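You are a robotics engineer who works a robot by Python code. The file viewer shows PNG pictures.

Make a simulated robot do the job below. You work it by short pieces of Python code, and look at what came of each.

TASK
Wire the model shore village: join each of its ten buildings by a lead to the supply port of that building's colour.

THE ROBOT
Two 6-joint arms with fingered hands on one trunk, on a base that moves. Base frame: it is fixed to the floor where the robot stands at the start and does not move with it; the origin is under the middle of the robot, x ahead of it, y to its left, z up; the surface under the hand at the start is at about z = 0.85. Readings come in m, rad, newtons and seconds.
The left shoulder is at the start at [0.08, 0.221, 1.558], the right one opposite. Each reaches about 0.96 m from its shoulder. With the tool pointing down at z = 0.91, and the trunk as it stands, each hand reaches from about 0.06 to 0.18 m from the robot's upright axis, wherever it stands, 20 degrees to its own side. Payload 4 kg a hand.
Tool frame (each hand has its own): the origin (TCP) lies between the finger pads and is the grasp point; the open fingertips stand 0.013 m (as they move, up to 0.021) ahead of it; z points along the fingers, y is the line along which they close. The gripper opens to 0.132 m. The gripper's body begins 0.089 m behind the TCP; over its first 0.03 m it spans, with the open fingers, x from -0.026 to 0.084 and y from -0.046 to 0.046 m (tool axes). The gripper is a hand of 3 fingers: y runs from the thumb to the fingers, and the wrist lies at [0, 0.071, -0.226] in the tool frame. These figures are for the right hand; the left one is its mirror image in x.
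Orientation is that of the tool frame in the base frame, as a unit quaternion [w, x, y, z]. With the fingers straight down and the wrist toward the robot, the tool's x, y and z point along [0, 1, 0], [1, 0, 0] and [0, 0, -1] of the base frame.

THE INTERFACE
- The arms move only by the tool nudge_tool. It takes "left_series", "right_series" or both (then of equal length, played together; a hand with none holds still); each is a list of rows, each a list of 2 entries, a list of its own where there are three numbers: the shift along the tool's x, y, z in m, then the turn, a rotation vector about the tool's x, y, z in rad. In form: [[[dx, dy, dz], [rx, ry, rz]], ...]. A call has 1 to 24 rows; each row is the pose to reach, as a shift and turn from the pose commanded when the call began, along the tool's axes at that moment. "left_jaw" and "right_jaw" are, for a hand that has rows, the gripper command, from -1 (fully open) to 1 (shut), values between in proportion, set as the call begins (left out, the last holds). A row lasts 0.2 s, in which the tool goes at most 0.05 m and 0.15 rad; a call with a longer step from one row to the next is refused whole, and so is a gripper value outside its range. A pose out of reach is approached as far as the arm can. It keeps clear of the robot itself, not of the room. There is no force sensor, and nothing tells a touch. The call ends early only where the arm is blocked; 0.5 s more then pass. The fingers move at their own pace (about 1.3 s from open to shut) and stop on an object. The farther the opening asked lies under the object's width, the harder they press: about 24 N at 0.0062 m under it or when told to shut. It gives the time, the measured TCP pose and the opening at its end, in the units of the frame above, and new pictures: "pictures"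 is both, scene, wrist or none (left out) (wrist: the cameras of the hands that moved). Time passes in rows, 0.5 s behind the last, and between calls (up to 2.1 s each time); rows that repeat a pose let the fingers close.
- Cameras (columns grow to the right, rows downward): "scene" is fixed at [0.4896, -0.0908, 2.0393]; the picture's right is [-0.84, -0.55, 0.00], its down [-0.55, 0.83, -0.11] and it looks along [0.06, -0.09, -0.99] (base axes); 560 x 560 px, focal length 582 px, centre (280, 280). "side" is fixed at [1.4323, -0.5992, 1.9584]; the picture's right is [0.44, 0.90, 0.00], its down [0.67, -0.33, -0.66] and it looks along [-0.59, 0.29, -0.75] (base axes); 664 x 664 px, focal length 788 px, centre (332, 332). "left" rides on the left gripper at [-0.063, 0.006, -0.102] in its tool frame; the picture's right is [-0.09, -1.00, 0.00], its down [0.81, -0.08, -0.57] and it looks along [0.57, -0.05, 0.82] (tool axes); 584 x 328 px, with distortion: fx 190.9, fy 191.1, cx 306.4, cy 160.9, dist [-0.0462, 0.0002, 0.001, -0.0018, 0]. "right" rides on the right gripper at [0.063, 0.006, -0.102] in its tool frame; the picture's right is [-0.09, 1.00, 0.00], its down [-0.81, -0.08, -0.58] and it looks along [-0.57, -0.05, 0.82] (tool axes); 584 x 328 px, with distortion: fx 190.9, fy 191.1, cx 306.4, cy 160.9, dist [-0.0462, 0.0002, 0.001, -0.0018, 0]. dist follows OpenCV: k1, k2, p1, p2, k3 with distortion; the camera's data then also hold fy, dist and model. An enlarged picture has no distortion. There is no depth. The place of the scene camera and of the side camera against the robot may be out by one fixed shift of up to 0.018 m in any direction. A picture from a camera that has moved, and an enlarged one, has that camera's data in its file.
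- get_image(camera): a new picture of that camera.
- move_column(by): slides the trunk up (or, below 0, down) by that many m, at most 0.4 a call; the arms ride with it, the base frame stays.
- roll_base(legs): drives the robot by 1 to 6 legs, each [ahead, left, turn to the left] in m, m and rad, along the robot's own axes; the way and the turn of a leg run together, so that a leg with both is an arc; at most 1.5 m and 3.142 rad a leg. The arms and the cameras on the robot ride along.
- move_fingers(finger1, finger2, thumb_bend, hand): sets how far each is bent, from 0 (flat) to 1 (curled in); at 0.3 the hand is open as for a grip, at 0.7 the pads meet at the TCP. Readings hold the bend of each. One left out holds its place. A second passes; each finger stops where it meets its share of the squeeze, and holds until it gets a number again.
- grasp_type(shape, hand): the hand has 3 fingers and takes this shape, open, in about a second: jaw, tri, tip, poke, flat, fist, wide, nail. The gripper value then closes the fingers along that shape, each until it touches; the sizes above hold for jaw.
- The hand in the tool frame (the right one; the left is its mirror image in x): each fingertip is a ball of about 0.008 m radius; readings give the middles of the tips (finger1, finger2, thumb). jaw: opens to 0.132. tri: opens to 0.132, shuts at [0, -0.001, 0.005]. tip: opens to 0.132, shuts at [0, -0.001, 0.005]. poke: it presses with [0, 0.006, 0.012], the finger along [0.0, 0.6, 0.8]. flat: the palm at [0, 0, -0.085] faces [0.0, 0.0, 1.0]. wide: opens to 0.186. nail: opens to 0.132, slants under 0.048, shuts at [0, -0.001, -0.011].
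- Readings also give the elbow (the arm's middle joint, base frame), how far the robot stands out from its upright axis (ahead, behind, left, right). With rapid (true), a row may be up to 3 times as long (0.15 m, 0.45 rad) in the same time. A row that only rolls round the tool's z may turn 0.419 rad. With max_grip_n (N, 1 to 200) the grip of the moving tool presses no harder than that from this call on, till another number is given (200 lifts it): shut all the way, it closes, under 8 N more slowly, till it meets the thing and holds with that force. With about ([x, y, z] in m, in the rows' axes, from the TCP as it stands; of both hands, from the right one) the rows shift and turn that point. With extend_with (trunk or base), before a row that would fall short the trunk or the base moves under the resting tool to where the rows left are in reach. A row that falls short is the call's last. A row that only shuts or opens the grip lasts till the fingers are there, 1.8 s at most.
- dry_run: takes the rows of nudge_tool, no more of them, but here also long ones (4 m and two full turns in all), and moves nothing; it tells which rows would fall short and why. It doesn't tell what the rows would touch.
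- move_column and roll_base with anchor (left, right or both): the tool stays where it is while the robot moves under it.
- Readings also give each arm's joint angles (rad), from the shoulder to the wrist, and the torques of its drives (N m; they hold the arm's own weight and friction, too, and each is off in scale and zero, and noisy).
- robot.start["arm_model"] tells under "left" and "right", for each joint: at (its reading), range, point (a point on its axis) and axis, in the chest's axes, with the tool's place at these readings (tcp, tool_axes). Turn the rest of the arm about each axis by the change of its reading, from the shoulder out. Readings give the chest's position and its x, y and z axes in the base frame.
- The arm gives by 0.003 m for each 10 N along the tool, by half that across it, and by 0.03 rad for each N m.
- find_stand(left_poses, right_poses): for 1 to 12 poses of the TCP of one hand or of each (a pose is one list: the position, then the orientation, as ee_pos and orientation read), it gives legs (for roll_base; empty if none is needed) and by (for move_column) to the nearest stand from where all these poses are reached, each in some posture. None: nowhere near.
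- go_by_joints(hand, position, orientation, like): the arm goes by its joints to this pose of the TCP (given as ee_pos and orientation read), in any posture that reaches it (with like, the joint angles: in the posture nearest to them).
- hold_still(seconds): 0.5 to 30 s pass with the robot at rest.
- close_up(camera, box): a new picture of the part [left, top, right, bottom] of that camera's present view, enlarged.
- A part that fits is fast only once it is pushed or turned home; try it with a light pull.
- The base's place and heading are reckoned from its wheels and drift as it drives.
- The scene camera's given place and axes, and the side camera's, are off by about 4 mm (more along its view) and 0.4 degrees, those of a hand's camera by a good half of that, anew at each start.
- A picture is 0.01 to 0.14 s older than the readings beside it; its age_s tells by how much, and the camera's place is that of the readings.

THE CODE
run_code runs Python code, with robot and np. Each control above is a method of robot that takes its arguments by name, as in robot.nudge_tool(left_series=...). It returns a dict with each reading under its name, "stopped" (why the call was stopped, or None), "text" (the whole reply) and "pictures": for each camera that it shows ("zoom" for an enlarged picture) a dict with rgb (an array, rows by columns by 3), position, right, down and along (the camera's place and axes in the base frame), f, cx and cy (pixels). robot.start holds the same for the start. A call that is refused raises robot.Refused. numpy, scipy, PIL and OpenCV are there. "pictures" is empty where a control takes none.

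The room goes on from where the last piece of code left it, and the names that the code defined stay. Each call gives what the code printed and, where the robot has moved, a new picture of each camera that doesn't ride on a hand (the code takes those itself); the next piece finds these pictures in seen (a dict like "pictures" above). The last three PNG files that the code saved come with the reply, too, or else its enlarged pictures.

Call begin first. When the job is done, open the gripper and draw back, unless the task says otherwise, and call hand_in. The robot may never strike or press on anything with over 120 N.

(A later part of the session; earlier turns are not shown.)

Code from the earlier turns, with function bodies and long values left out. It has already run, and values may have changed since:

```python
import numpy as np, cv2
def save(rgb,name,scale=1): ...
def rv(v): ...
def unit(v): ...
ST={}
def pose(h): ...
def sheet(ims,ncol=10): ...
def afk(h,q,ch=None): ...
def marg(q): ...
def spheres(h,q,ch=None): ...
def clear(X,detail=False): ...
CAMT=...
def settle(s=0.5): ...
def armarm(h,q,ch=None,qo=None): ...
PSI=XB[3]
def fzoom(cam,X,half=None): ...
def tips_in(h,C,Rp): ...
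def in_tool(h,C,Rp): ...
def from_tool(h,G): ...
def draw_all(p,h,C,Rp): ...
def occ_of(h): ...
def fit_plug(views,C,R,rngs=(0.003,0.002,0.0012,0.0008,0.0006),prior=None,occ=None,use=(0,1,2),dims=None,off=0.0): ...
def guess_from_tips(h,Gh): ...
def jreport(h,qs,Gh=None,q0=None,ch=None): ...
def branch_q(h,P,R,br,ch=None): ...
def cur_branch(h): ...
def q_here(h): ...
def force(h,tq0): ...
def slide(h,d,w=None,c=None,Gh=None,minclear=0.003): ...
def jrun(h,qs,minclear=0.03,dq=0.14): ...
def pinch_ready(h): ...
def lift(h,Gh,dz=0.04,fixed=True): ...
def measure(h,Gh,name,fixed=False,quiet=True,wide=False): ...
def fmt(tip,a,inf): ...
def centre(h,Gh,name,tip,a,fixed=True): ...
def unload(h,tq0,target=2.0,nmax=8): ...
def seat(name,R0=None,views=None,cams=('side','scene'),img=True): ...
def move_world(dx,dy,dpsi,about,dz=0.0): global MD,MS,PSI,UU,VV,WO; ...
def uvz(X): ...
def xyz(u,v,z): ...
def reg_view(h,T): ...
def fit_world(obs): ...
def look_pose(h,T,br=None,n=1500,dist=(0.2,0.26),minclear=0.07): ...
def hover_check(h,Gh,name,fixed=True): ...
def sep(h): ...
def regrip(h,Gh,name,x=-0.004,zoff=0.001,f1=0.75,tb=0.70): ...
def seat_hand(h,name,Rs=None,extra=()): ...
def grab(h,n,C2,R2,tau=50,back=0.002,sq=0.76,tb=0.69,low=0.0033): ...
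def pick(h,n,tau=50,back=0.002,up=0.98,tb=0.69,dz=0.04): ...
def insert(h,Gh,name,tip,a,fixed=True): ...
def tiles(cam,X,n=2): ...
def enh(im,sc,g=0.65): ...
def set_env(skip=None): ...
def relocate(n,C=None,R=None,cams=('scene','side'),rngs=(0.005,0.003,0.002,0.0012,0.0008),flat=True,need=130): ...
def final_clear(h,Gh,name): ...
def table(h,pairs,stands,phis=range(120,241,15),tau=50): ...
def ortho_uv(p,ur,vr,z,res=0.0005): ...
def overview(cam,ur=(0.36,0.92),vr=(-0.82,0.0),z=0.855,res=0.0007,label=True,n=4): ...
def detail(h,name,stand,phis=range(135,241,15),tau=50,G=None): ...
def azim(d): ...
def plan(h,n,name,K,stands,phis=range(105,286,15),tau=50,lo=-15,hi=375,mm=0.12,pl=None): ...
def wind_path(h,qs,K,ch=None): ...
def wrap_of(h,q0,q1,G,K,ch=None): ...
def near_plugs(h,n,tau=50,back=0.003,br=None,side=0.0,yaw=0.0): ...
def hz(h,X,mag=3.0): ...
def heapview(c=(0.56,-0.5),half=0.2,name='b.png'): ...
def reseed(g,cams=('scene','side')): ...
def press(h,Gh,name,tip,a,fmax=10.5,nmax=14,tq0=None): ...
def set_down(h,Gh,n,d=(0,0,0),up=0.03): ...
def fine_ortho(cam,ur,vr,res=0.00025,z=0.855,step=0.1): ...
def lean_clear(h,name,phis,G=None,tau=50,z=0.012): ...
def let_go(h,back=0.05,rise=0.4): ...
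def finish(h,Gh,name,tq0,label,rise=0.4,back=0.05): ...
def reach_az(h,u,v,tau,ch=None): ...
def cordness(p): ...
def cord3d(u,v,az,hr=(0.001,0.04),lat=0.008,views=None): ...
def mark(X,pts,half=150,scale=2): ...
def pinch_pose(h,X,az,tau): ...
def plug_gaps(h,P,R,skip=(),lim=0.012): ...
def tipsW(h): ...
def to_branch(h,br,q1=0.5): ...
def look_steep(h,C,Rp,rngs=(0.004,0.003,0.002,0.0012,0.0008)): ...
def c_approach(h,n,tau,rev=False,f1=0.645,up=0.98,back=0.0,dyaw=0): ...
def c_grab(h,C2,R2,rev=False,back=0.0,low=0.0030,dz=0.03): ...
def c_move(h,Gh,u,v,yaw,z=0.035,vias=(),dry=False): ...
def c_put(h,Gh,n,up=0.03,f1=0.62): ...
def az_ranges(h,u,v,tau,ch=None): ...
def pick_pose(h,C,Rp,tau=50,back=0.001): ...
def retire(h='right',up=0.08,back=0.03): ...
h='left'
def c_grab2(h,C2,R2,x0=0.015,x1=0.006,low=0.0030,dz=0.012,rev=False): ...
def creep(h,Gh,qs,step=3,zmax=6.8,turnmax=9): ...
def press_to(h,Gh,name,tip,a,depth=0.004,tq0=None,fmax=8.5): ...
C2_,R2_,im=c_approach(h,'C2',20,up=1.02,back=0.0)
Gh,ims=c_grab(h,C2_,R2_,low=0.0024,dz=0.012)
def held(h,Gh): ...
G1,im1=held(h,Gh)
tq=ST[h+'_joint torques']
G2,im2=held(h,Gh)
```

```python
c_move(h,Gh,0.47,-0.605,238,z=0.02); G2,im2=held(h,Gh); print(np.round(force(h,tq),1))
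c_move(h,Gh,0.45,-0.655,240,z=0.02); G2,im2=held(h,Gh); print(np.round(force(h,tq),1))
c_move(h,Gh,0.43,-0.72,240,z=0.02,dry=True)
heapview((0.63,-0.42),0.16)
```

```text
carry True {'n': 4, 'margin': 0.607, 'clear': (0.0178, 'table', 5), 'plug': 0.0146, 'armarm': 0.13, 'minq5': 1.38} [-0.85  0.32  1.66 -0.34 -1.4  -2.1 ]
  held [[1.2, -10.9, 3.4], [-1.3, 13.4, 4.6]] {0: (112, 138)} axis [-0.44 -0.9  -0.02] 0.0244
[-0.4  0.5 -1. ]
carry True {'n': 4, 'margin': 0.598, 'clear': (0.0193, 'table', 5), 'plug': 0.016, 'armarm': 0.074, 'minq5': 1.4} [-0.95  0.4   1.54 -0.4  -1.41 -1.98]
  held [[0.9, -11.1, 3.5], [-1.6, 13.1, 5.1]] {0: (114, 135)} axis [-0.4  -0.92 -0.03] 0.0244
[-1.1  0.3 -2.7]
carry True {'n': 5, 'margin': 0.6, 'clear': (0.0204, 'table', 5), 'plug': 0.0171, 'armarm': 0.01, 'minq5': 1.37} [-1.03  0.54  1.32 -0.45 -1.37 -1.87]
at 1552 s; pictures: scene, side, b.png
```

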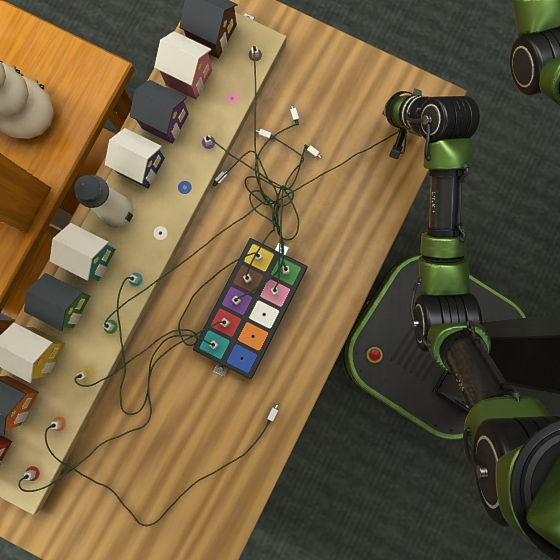

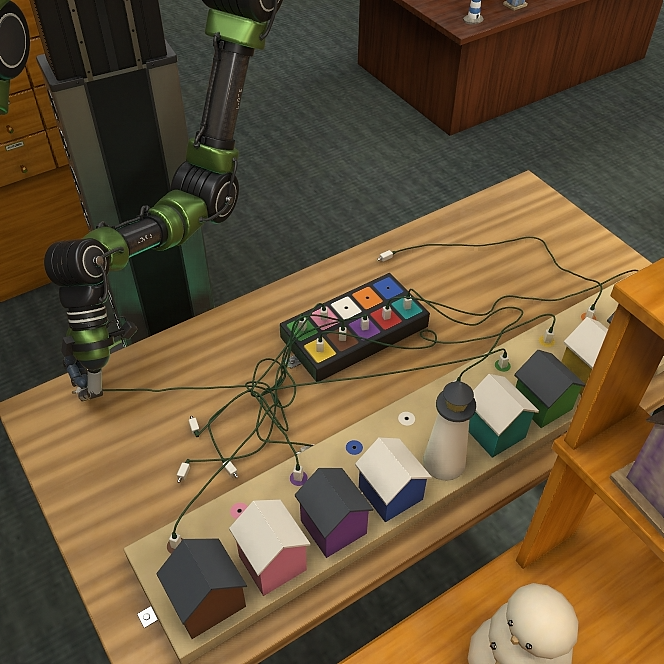

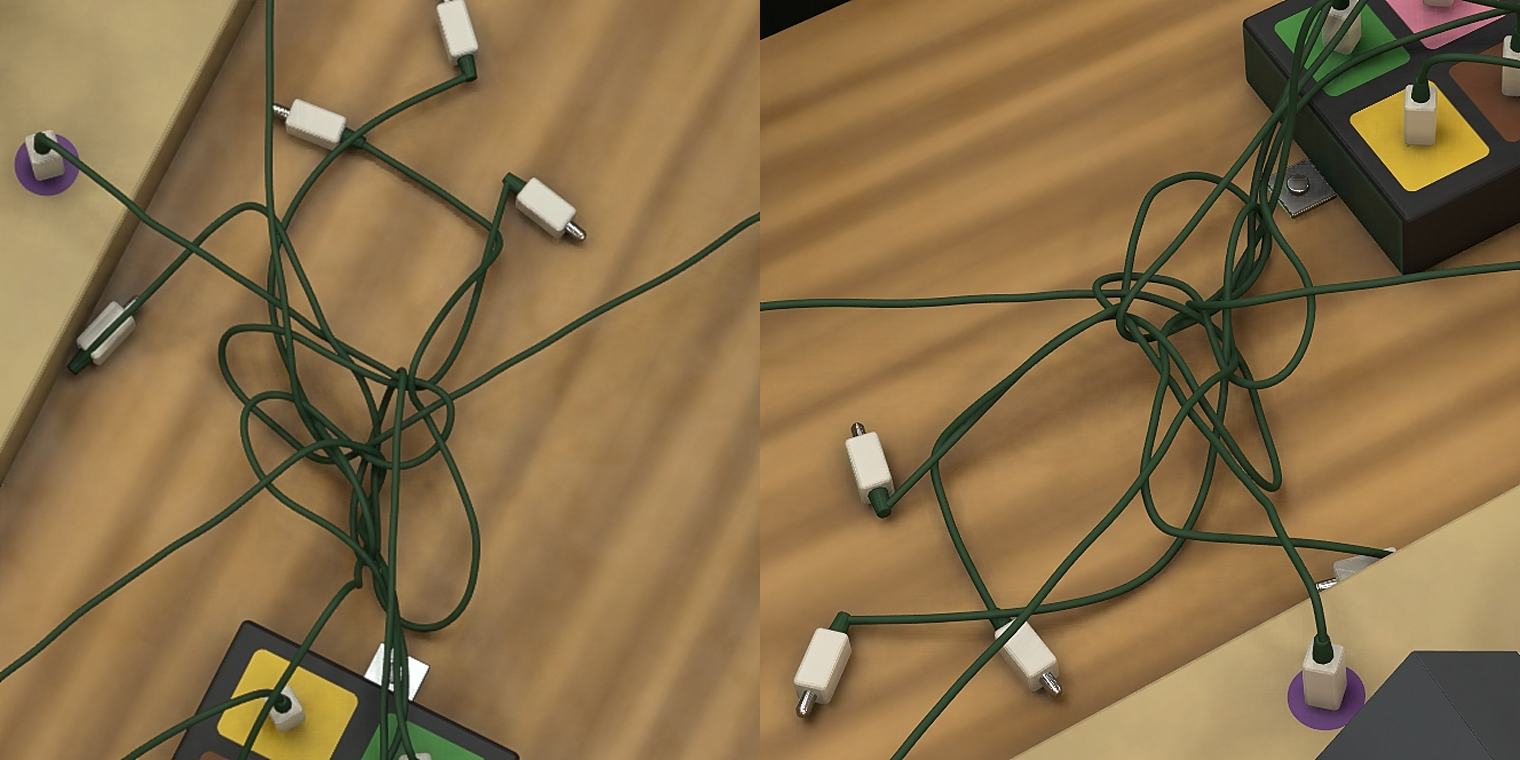

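```python
q=np.array([1.05,0.7,1.55,-2.4,1.7,0.3]); print(np.round(uvz(pose('right')[0]),2),np.round(uvz(afk('right',q)[0]),2))
jrun('right',[q]); settle()
c_move(h,Gh,0.44,-0.70,243,z=0.02); G2,im2=held(h,Gh); print(np.round(force(h,tq),1))
c_move(h,Gh,0.43,-0.745,245,z=0.02); G2,im2=held(h,Gh); print(np.round(force(h,tq),1))
heapview((0.63,-0.42),0.13)
```

```text
[ 0.59 -0.87  1.1 ] [ 0.47 -1.03  1.1 ]
carry True {'n': 4, 'margin': 0.595, 'clear': (0.0204, 'table', 5), 'plug': 0.0171, 'armarm': 0.12, 'minq5': 1.4} [-1.01  0.5   1.38 -0.46 -1.4  -1.85]
  held [[1.1, -10.9, 3.4], [-1.2, 13.4, 4.6]] {0: (115, 135)} axis [-0.36 -0.93 -0.03] 0.0244
[-0.1 -0.8 -5.4]
carry True {'n': 4, 'margin': 0.614, 'clear': (0.0204, 'table', 5), 'plug': 0.0171, 'armarm': 0.079, 'minq5': 1.37} [-1.06  0.61  1.19 -0.51 -1.37 -1.74]
  held [[1.1, -10.9, 3.4], [-1.2, 13.4, 4.5]] {0: (109, 134)} axis [-0.32 -0.95 -0.03] 0.0244
[ 0.  -0.5 -6. ]
at 1558 s; pictures: scene, side, b.png
```

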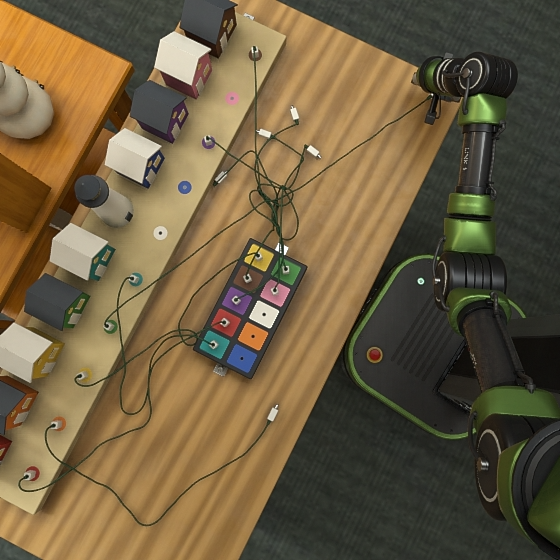

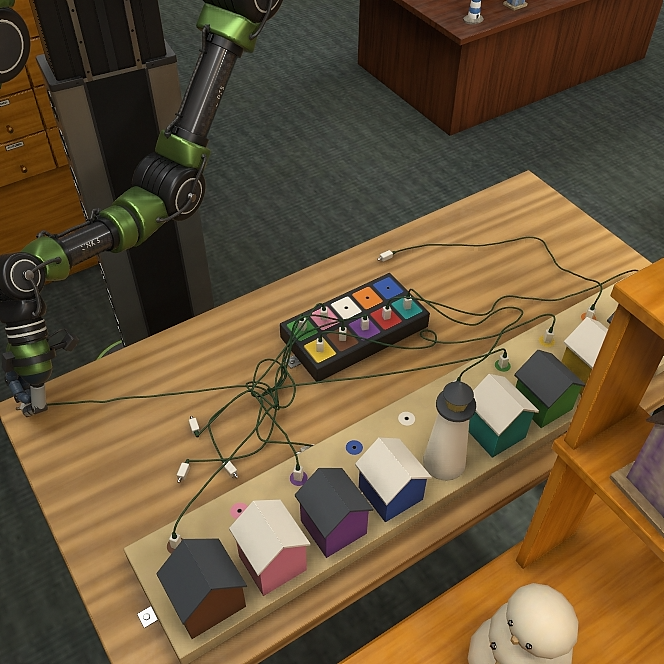

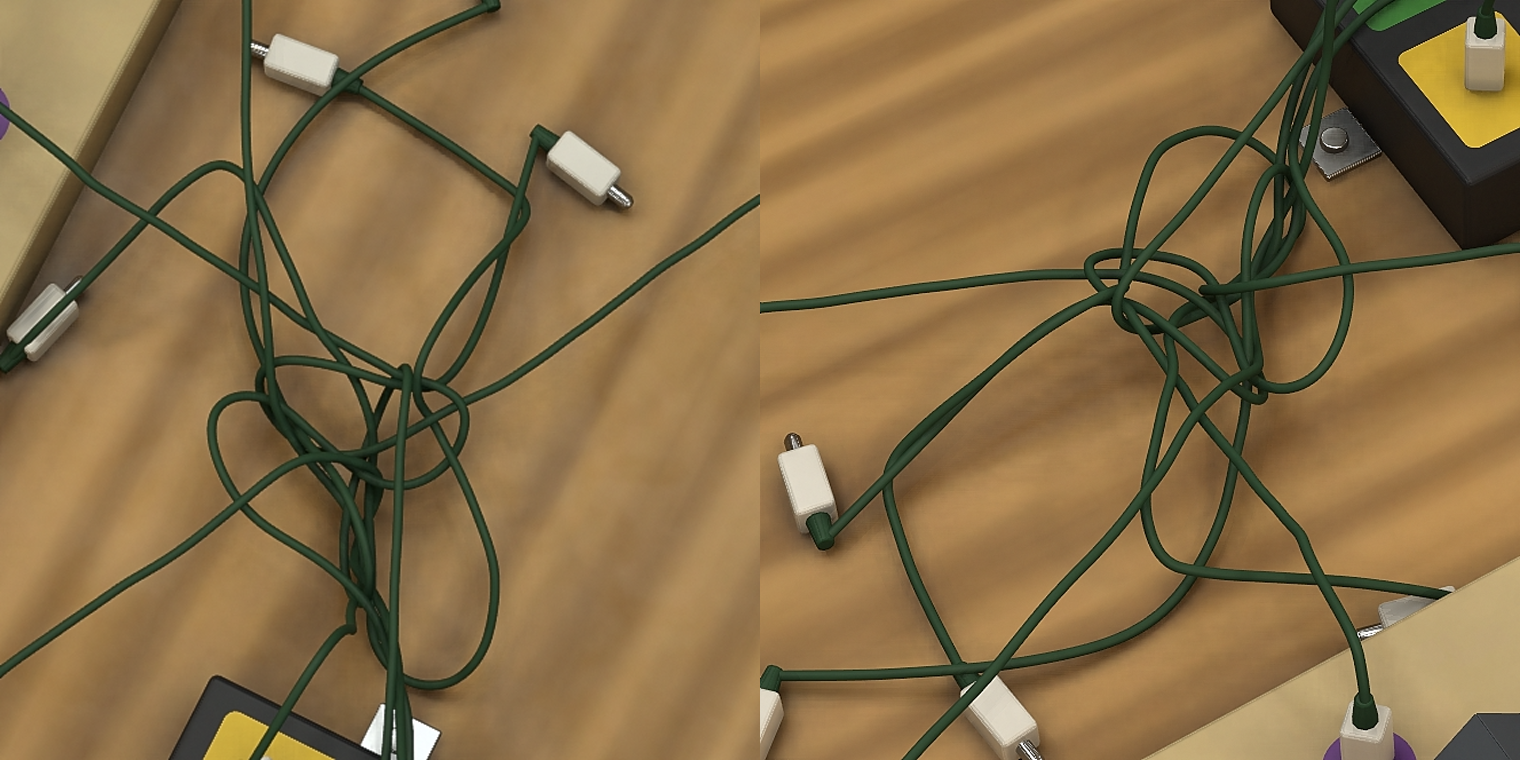

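```python
c_move(h,Gh,0.448,-0.70,243,z=0.012); Gh,im2=held(h,Gh)
im=c_put(h,Gh,'C2',up=0.03); slide(h,np.array([0,0,0.09])); settle()
save(fine_ortho('scene',(0.42,0.80),(-0.72,-0.24),res=0.00036),'a.png'); heapview((0.63,-0.42),0.13)
```

```text
carry True {'n': 4, 'margin': 0.632, 'clear': (0.0124, 'table', 5), 'plug': 0.0091, 'armarm': 0.089, 'minq5': 1.37} [-1.    0.5   1.35 -0.46 -1.37 -1.85]
  held [[1.1, -10.9, 3.3], [-1.2, 13.4, 4.7]] {0: (123, 138)} axis [-0.35 -0.94 -0.01] 0.0244
  put C2 [ 0.4485 -0.7004  0.8577] -125.8 {0: (174, 196)}
at 1567 s; pictures: scene, side, a.png, b.png
```

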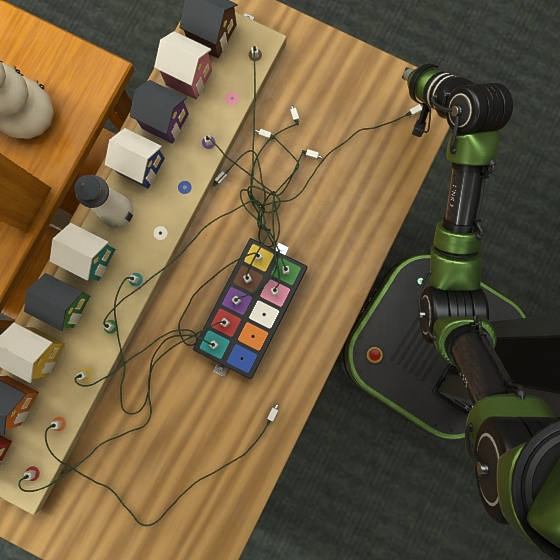

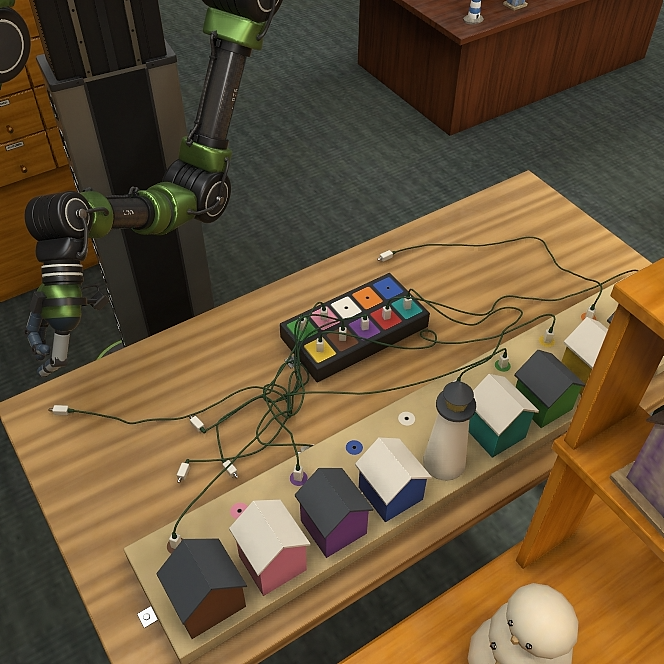

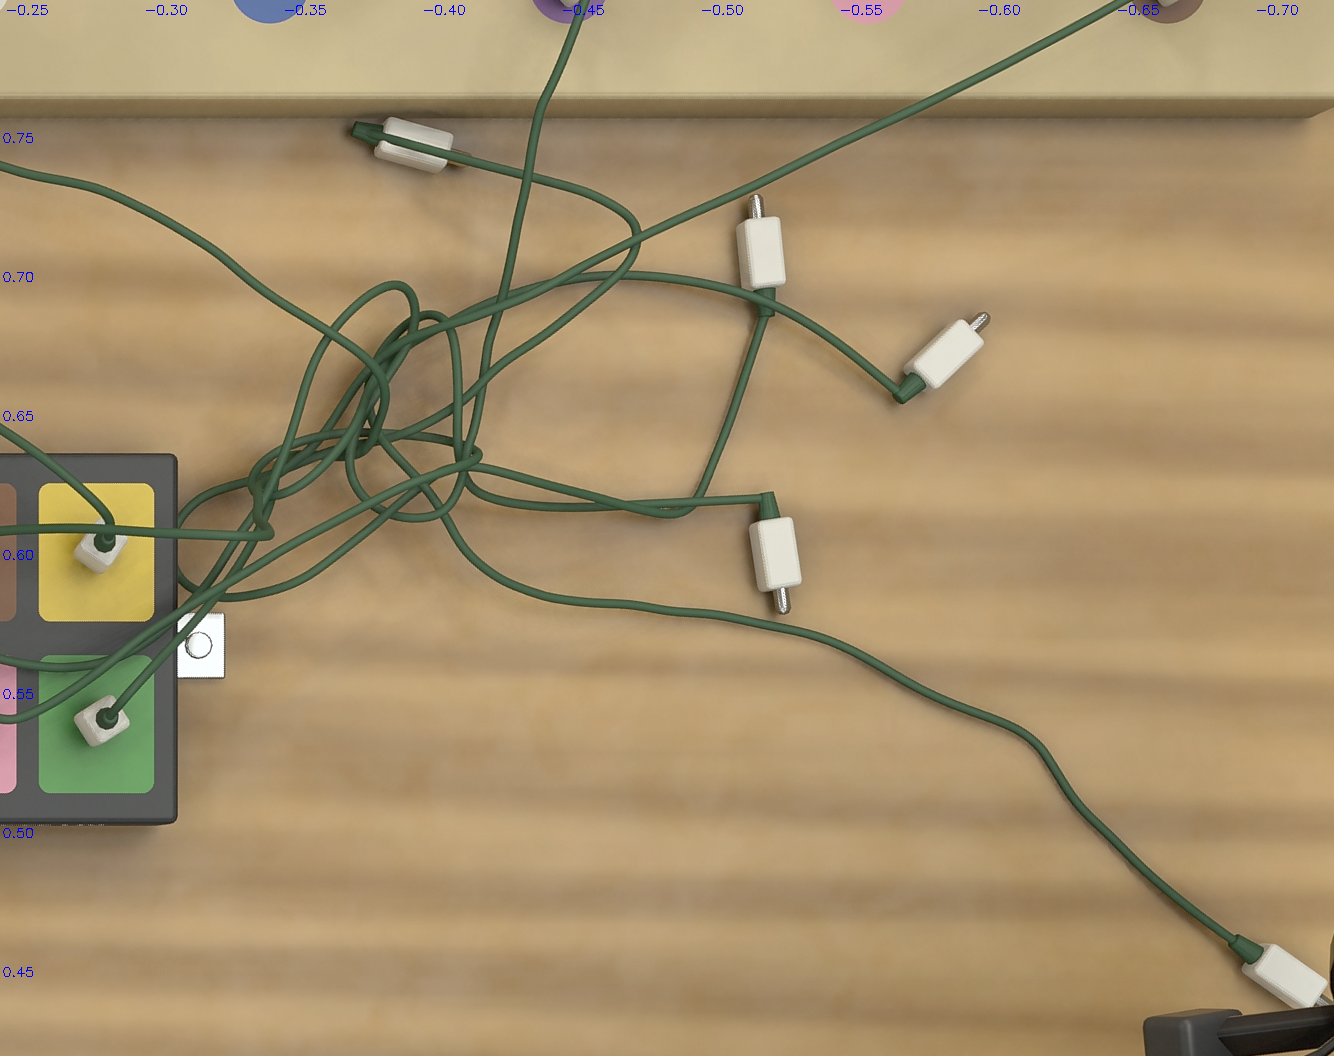

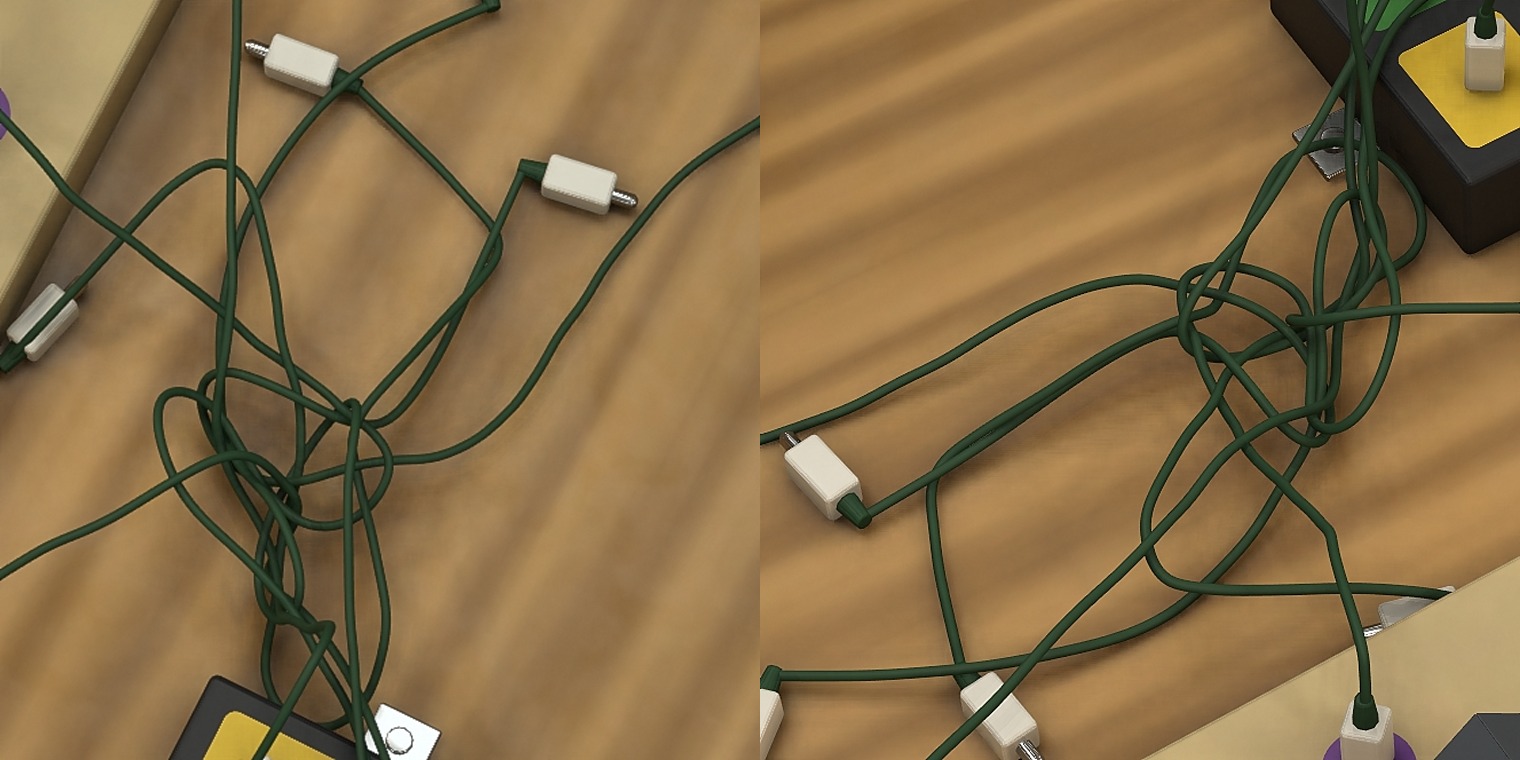

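```python
T=xyz(0.665,-0.38,0.885)
def look_from(h,T,az,tilt,dist=0.19,minclear=0.05,n=60):
    t,Q=CAMT[h]; best=None; q0=q_here(h); a=np.radians(az)+PSI; ti=np.radians(tilt)
    d=-np.array([np.sin(ti)*np.cos(a),np.sin(ti)*np.sin(a),np.cos(ti)]); e1=unit(np.cross(d,[0.3,0.1,0.9])); e2=np.cross(d,e1)
    for s in np.linspace(0,2*np.pi,n,endpoint=False):
        r=np.cos(s)*e1+np.sin(s)*e2; c=np.stack([r,np.cross(d,r),d],1)@rv([-0.42,0,0]); R=c@Q.T; P=T-d*dist-R@t
        q=branch_q(h,P,R,cur_branch(h))
        if q is None or marg(q)<0.12 or abs(q[4])<0.4: continue
        S=spheres(h,q); cost=np.abs(q-q0).sum()
        if (S[:22,2]-S[:22,3]).min()>0.96 and clear(S).min()>0.03 and armarm(h,q)>0.08 and (best is None or cost<best[0]): best=(cost,q)
    return None if best is None else best[1]
def bright(im,g=0.7): return (255*(im/255.)**g).astype(np.uint8)
ims=[]
for az,tilt in[(230,30),(90,30)]:
    q=look_from(h,T,az,tilt,0.21); print(az,None if q is None else np.round(q,2))
    if q is None: continue
    rep=jreport(h,[q],q0=q_here(h)); print(rep['clear'],min(t[2] for t in rep['track']))
    if min(t[2] for t in rep['track'])<0.975: continue
    jrun(h,[q]); settle(); z=hz(h,T,3.0); ims.append(cv2.resize(bright(z['rgb']),None,fx=2,fy=2,interpolation=cv2.INTER_CUBIC))
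save(np.vstack(ims),'a.png')
```

```text
230 None
90 [-0.21  0.51  1.69 -0.11 -1.64 -2.41]
(0.106, 'board', np.int64(0)) 0.983
at 1571 s; pictures: scene, side, a.png
```

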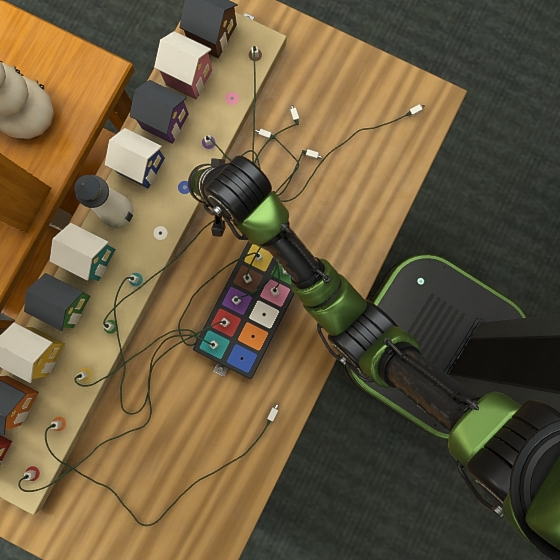

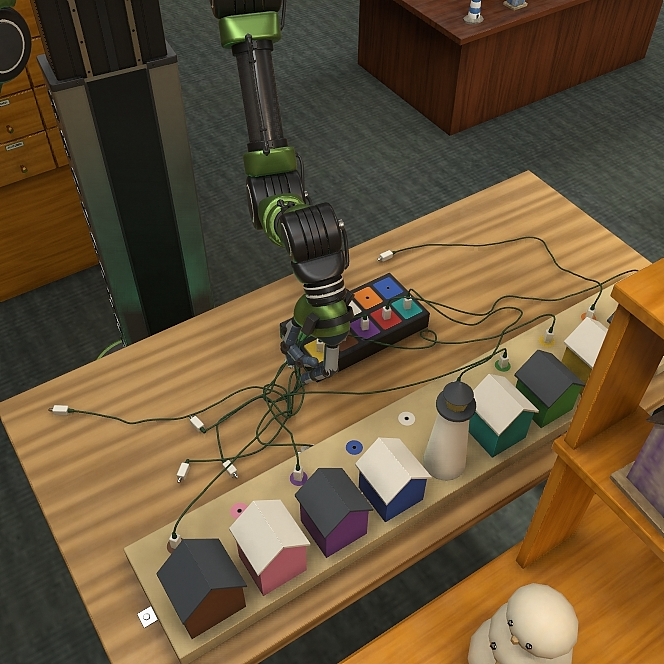

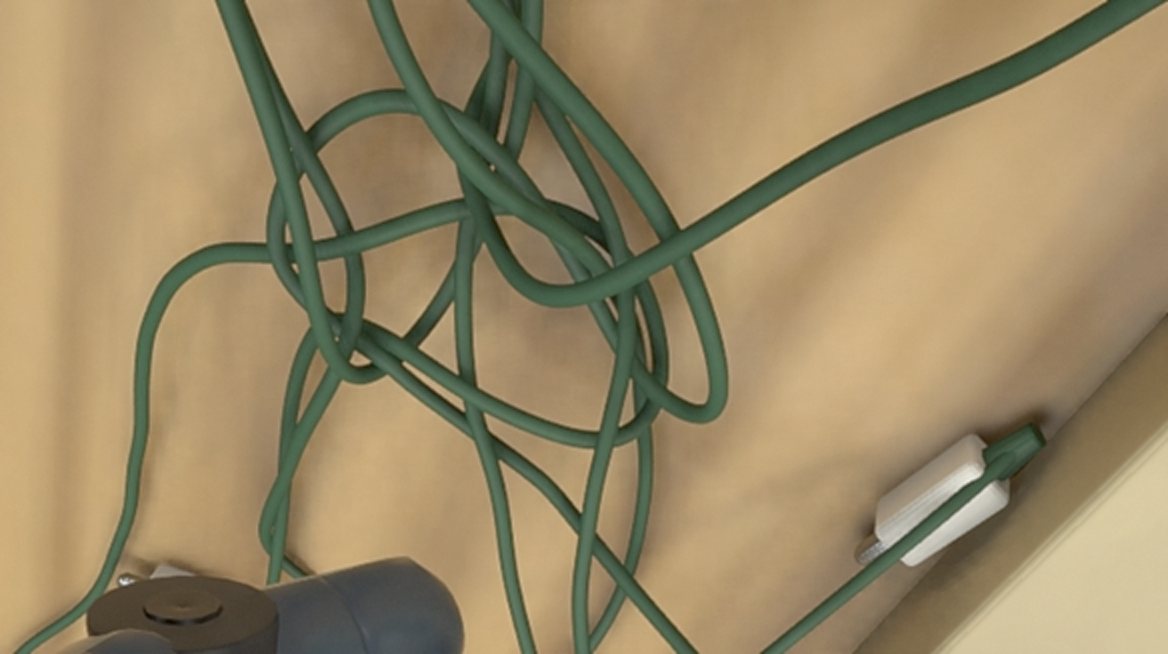

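```python
slide(h,np.array([0,0,0.04])); 
for hh in('left','right'):
  for tau in(20,35,42):
    print(hh,tau,' ; '.join(str(az_ranges(hh,u,v,tau,None)) for (u,v) in[(0.60,-0.519),(0.57,-0.68)]))
```

```text
left 20 A[[-90, -35], [100, 190], [220, 295]] B[[-90, -35], [100, 195], [270, 295]] ; A[[-90, -35], [185, 185], [210, 295]] B[[-90, -35], [185, 190], [255, 295]]
left 35 A[[-90, -20], [170, 190], [220, 295]] B[[-70, -20], [170, 225], [290, 295]] ; A[[-90, -15], [215, 295]] B[[-85, -20], [210, 215], [275, 295]]
left 42 A[[-90, -15], [185, 190], [225, 295]] B[[-65, -15], [185, 235], [295, 295]] ; A[[-90, -10], [220, 295]] B[[-80, -25], [215, 225], [280, 295]]
right 20 A[[15, 105], [140, 195]] B[[15, 60], [130, 195]] ; A[[0, 90], [120, 170]] B[[0, 40], [110, 170]]
right 35 A[[-5, 105], [140, 185]] B[[-5, 45], [100, 185]] ; A[[-20, 85], [125, 160]] B[[-20, 25], [80, 160]]
right 42 A[[-10, 105], [140, 190]] B[[-10, 40], [90, 190]] ; A[[-30, 85], [125, 155]] B[[-30, 20], [70, 155]]
at 1572 s; pictures: scene, side
```

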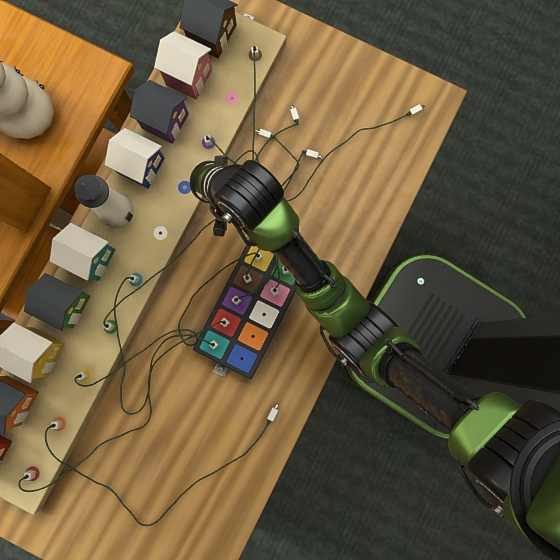

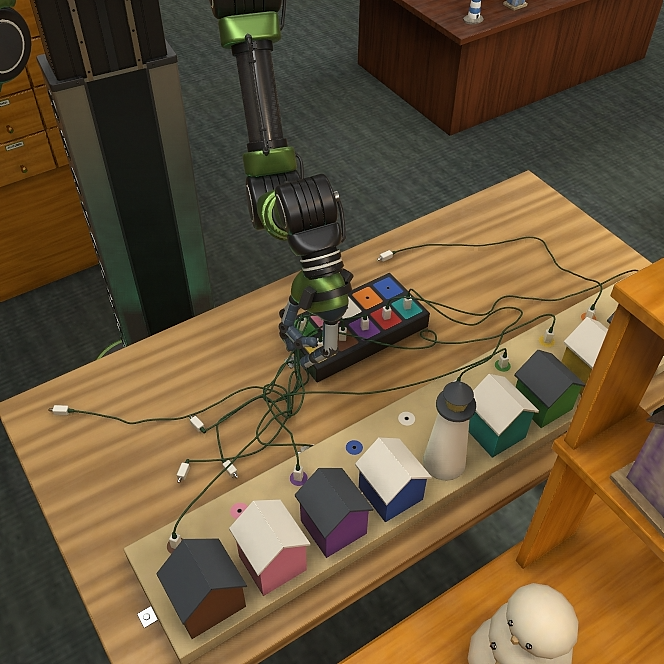

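```python
LPARKA=[1.0,0.55,1.75,0.3,-1.7,0.0]
rep=jreport('left',[np.array(LPARKA)],q0=q_here('left')); print(rep['clear'],min(t[2] for t in rep['track']))
jrun('left',[LPARKA]); settle()
h='right'
for q1 in(0.15,0.4):
    for q in([q1,0.5,1.55,-1.3,0.4,-1.0],[q1,0.5,1.55,-1.3,-0.4,-1.0],[q1,0.55,1.75,0.3,-1.7,0.0]):
        q=np.array(q); print(q1,np.round(uvz(afk(h,q)[0]),2),np.round(clear(spheres(h,q)).min(),3),end=' | ')
    print()
to_branch(h,'A',q1=0.4); print(cur_branch(h),np.round(q_here(h),2))
save(reseed({'C1':(0.60,-0.519,187),'A1':(0.708,-0.514,4),'B1':(0.672,-0.58,-48)}),'a.png')
```

```text
(0.061, 'tower', np.int64(0)) 1.027
0.15 [ 0.83 -0.62  1.21] 0.123 | 0.15 [ 0.84 -0.79  1.19] 0.123 | 0.15 [ 0.8  -0.69  1.13] 0.117 | 
0.4 [ 0.8  -0.8   1.21] 0.13 | 0.4 [ 0.76 -0.97  1.19] 0.13 | 0.4 [ 0.75 -0.86  1.13] 0.136 | 
flip None [ 0.407  0.492  1.567 -1.258 -0.391 -1.04 ] [0.4, 0.5, 1.55, -1.3, -0.4, -1.0]
A [ 0.4   0.55  1.75  0.29 -1.7   0.  ]
C1 uvz [ 0.6004 -0.5183  0.857 ] yaw(uv) -171.2 pitch,roll [ 1.1 -0. ] {0: (150, 201), 1: (174, 193)}
A1 uvz [ 0.708  -0.5131  0.8569] yaw(uv) 5.8 pitch,roll [-1.   0.1] {0: (132, 193), 1: (136, 169)}
B1 uvz [ 0.6717 -0.5787  0.8571] yaw(uv) -46.6 pitch,roll [0.4 1.7] {0: (162, 196), 1: (169, 193)}
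at 1593 s; pictures: scene, side, a.png
```

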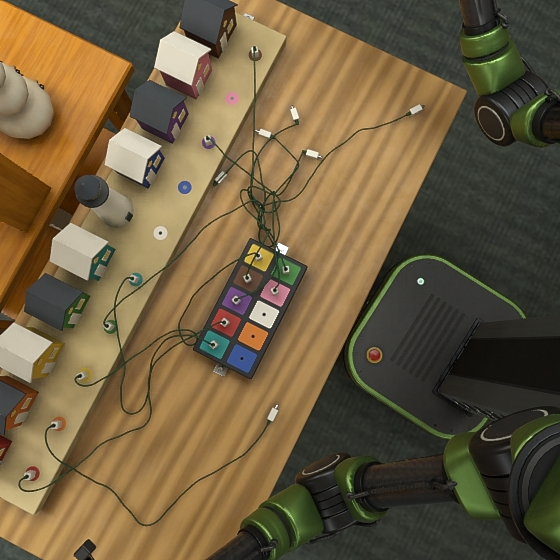

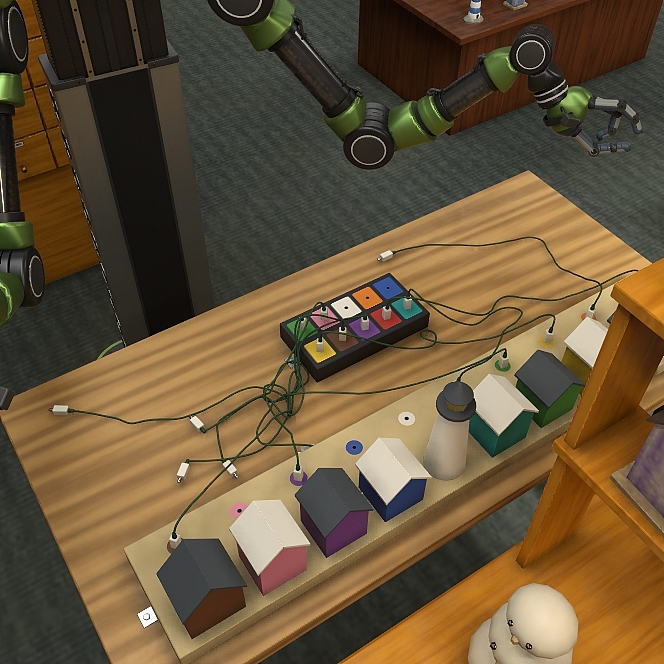

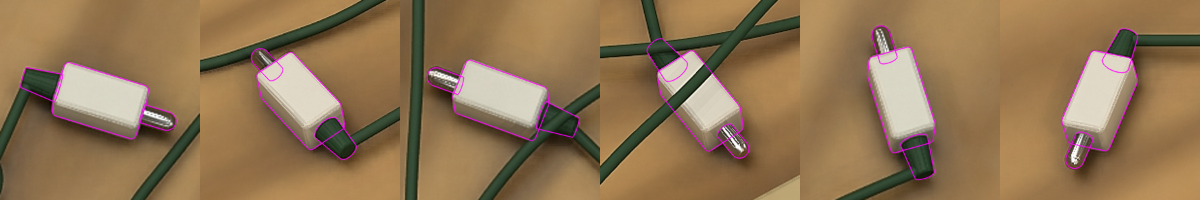

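```python
C2_,R2_,im=c_approach(h,'C1',32,rev=True,up=1.0,back=0.0)
Gh,ims=c_grab(h,C2_,R2_,rev=True,low=0.0026,dz=0.012); save(sheet([im]+ims,2),'a.png')
```

```text
gaps {}
approach: fit-map [-0.5 -0.2  2.1] [ 1.2 -0.6  0.2] {0: (121, 153)} tips [[ -4.1 -14.6  17.6]
 [ -1.1  16.7  19.5]]
  down [[ -1.8 -15.3   2.4]
 [  0.   15.6   4. ]] {0: (95, 128)}
  sep 0.0253 0.0253
  held [[ -0.9 -12.6   3. ]
 [ -0.1  12.6   3.3]] {0: (54, 94)} axis [-0.95 -0.31 -0.  ]
at 1610 s; pictures: scene, side, a.png
```

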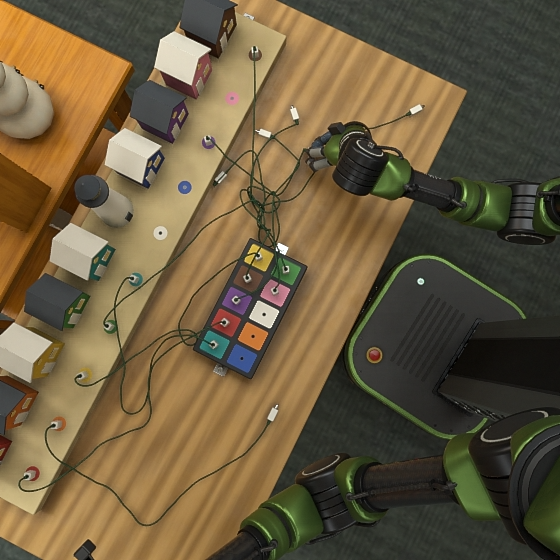

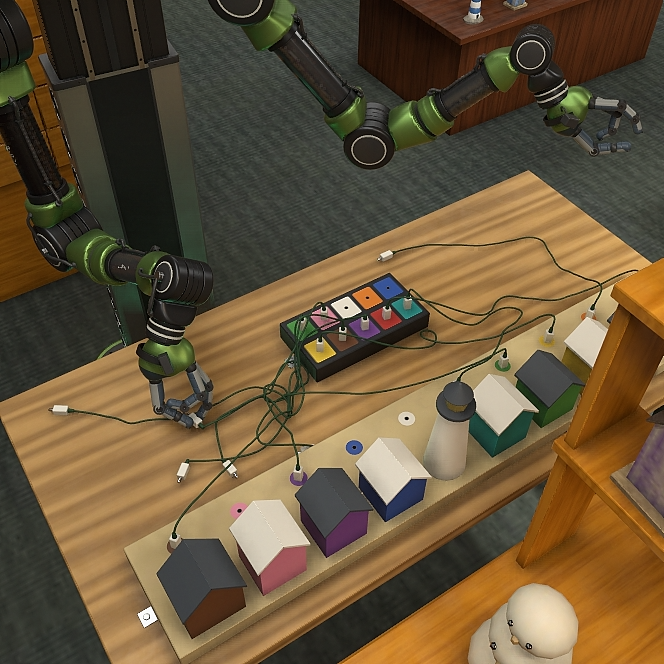

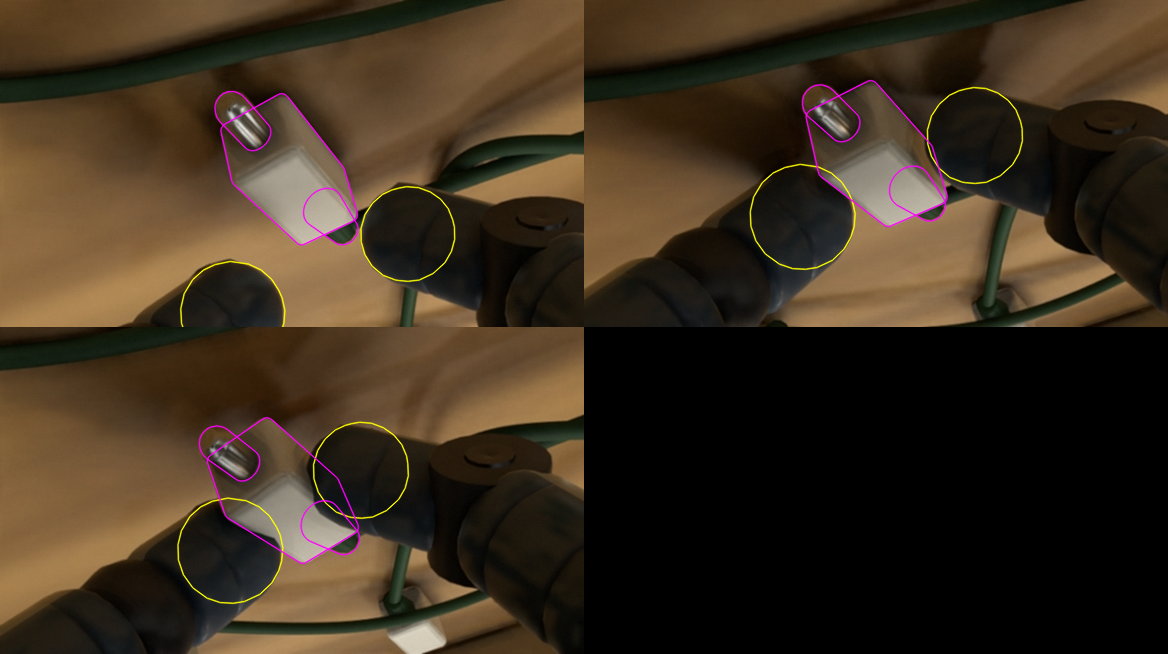

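```python
c_move(h,Gh,0.592,-0.555,250,z=0.016); G1,im1=held(h,Gh)
c_move(h,Gh,0.585,-0.61,255,z=0.02); G1,im2=held(h,Gh)
save(np.hstack([im1,im2]),'a.png'); heapview((0.64,-0.45),0.16)
```

```text
carry True {'n': 11, 'margin': 0.257, 'clear': (0.0119, 'table', 0), 'plug': 0.0095, 'armarm': 0.377, 'minq5': 1.39} [-0.01  0.12  1.88 -0.01 -1.39 -2.19]
  held [[6.6, -15.2, 6.7], [7.7, 10.0, 7.0]] {0: (66, 84)} axis [-0.23 -0.97  0.01] 0.0253
carry True {'n': 4, 'margin': 0.592, 'clear': (0.0156, 'table', 0), 'plug': 0.0141, 'armarm': 0.387, 'minq5': 1.4} [ 0.13  0.15  1.86  0.12 -1.41 -2.41]
  held [[4.9, -13.4, 5.5], [4.6, 11.9, 5.0]] {0: (52, 83)} axis [-0.2  -0.98  0.01] 0.0253
at 1615 s; pictures: scene, side, a.png, b.png
```

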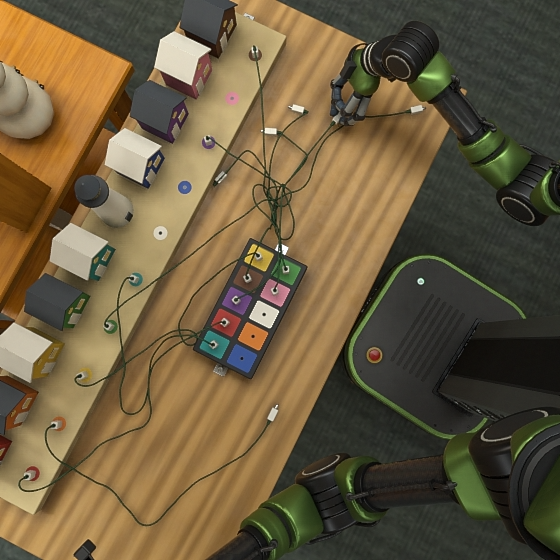

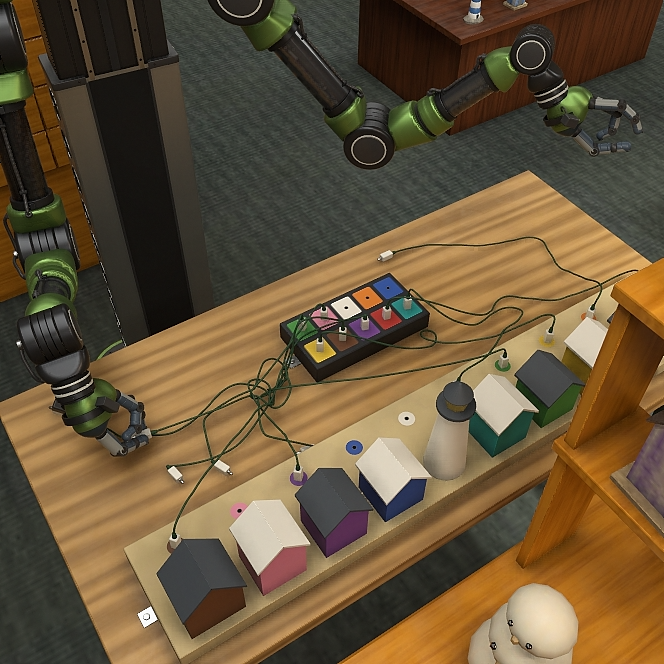

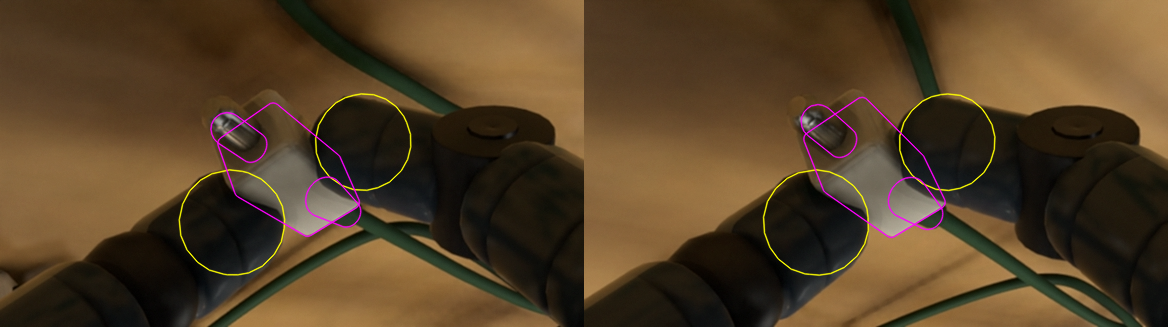

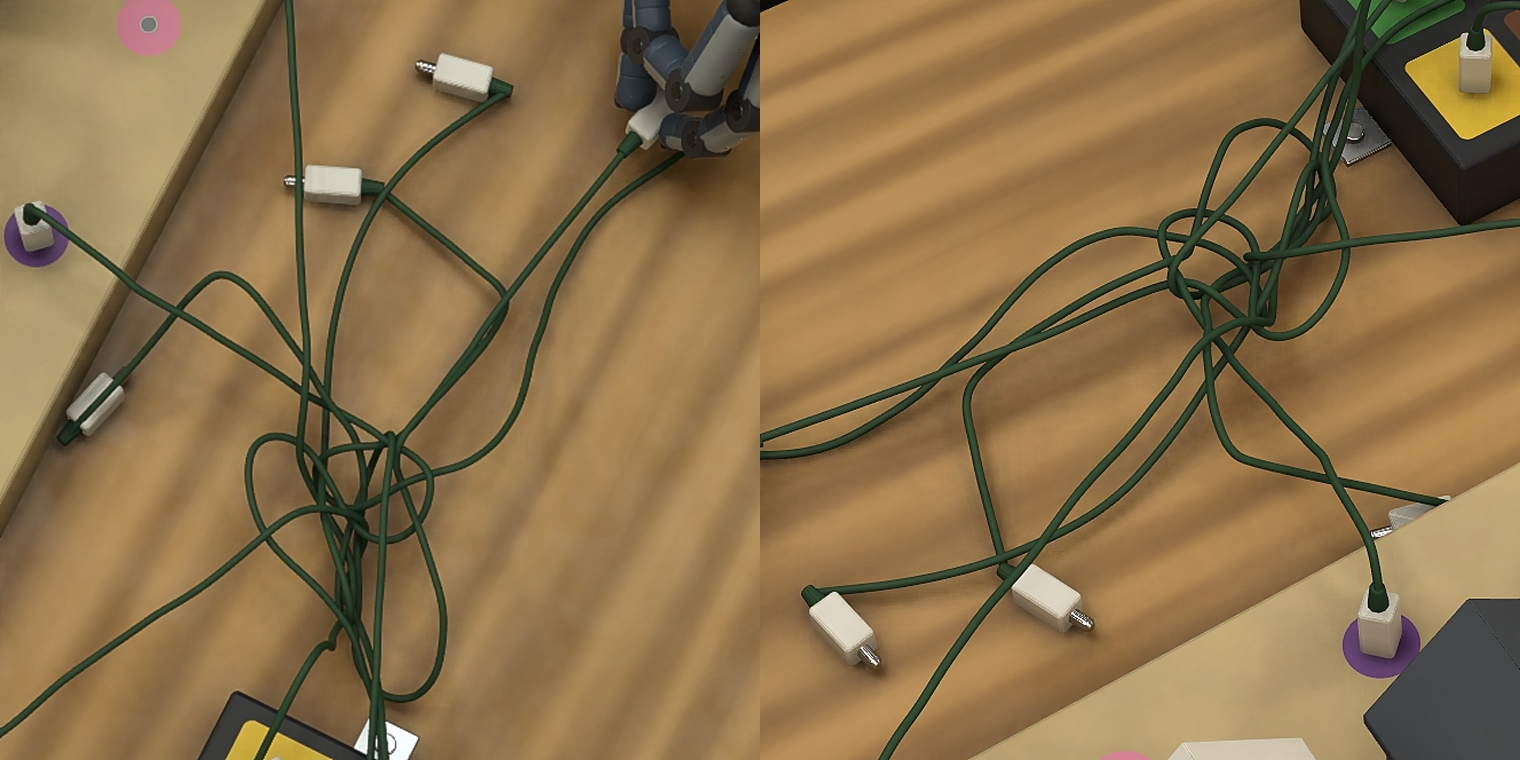

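```python
def knotview(u,v,z=0.895,half=0.055,name='b.png'):
    X=xyz(u,v,z); a=fzoom('scene',X,half*582/1.15); b=fzoom('side',X,half*788/1.4)
    save(bright(np.hstack([cv2.resize(a['rgb'],(760,760),interpolation=cv2.INTER_CUBIC),cv2.resize(b['rgb'],(760,760),interpolation=cv2.INTER_CUBIC)]),0.75),name)
knotview(0.63,-0.39)
```

```text
at 1615 s; pictures: b.png
```

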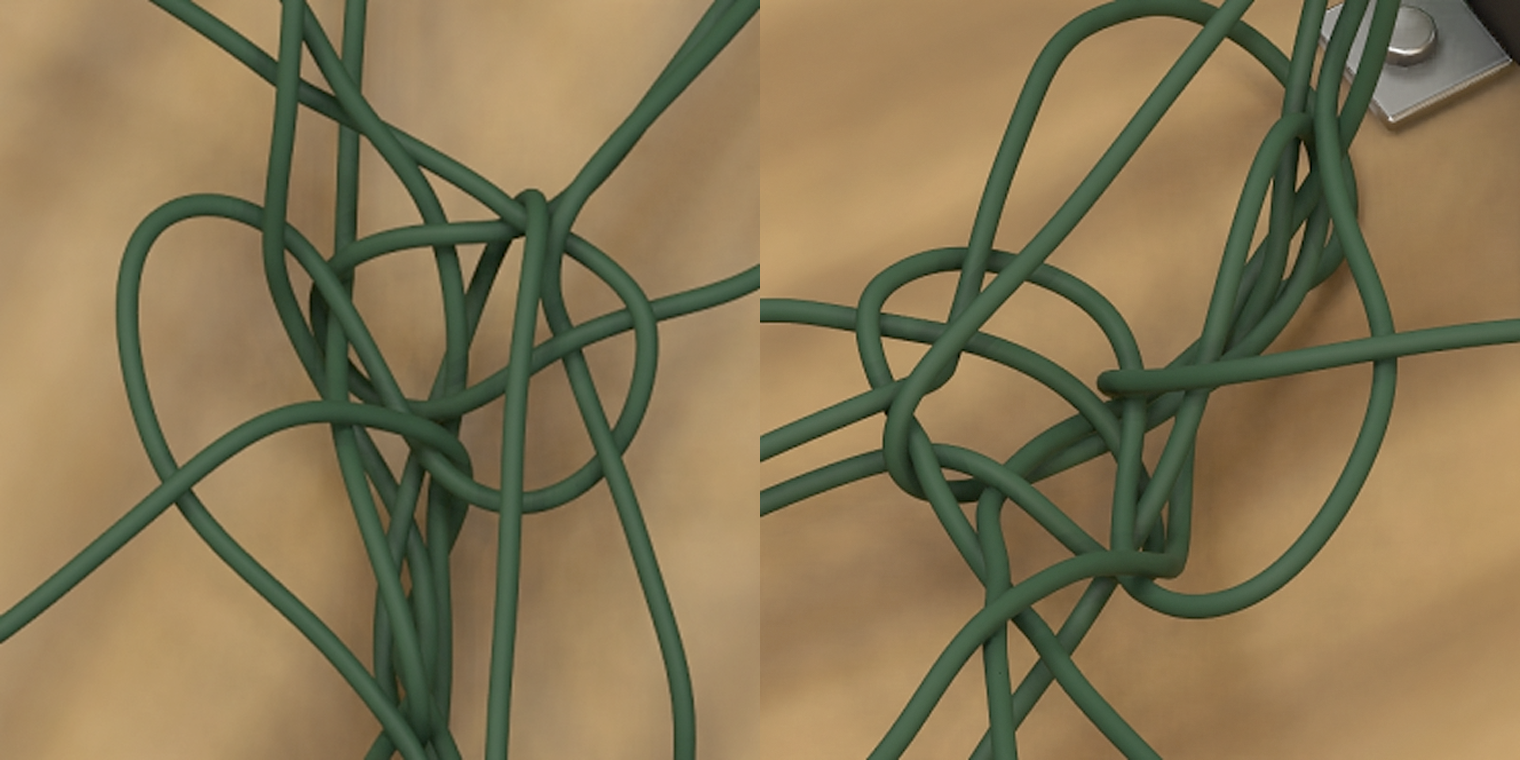

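```python
c_move(h,Gh,0.583,-0.64,257,z=0.02); print(sep(h))
heapview((0.64,-0.45),0.16,'a.png'); knotview(0.62,-0.40)
```

```text
carry True {'n': 3, 'margin': 0.493, 'clear': (0.0186, 'table', 0), 'plug': 0.017, 'armarm': 0.391, 'minq5': 1.41} [ 0.21  0.18  1.83  0.18 -1.42 -2.51]
0.0253
at 1617 s; pictures: scene, side, a.png, b.png
```

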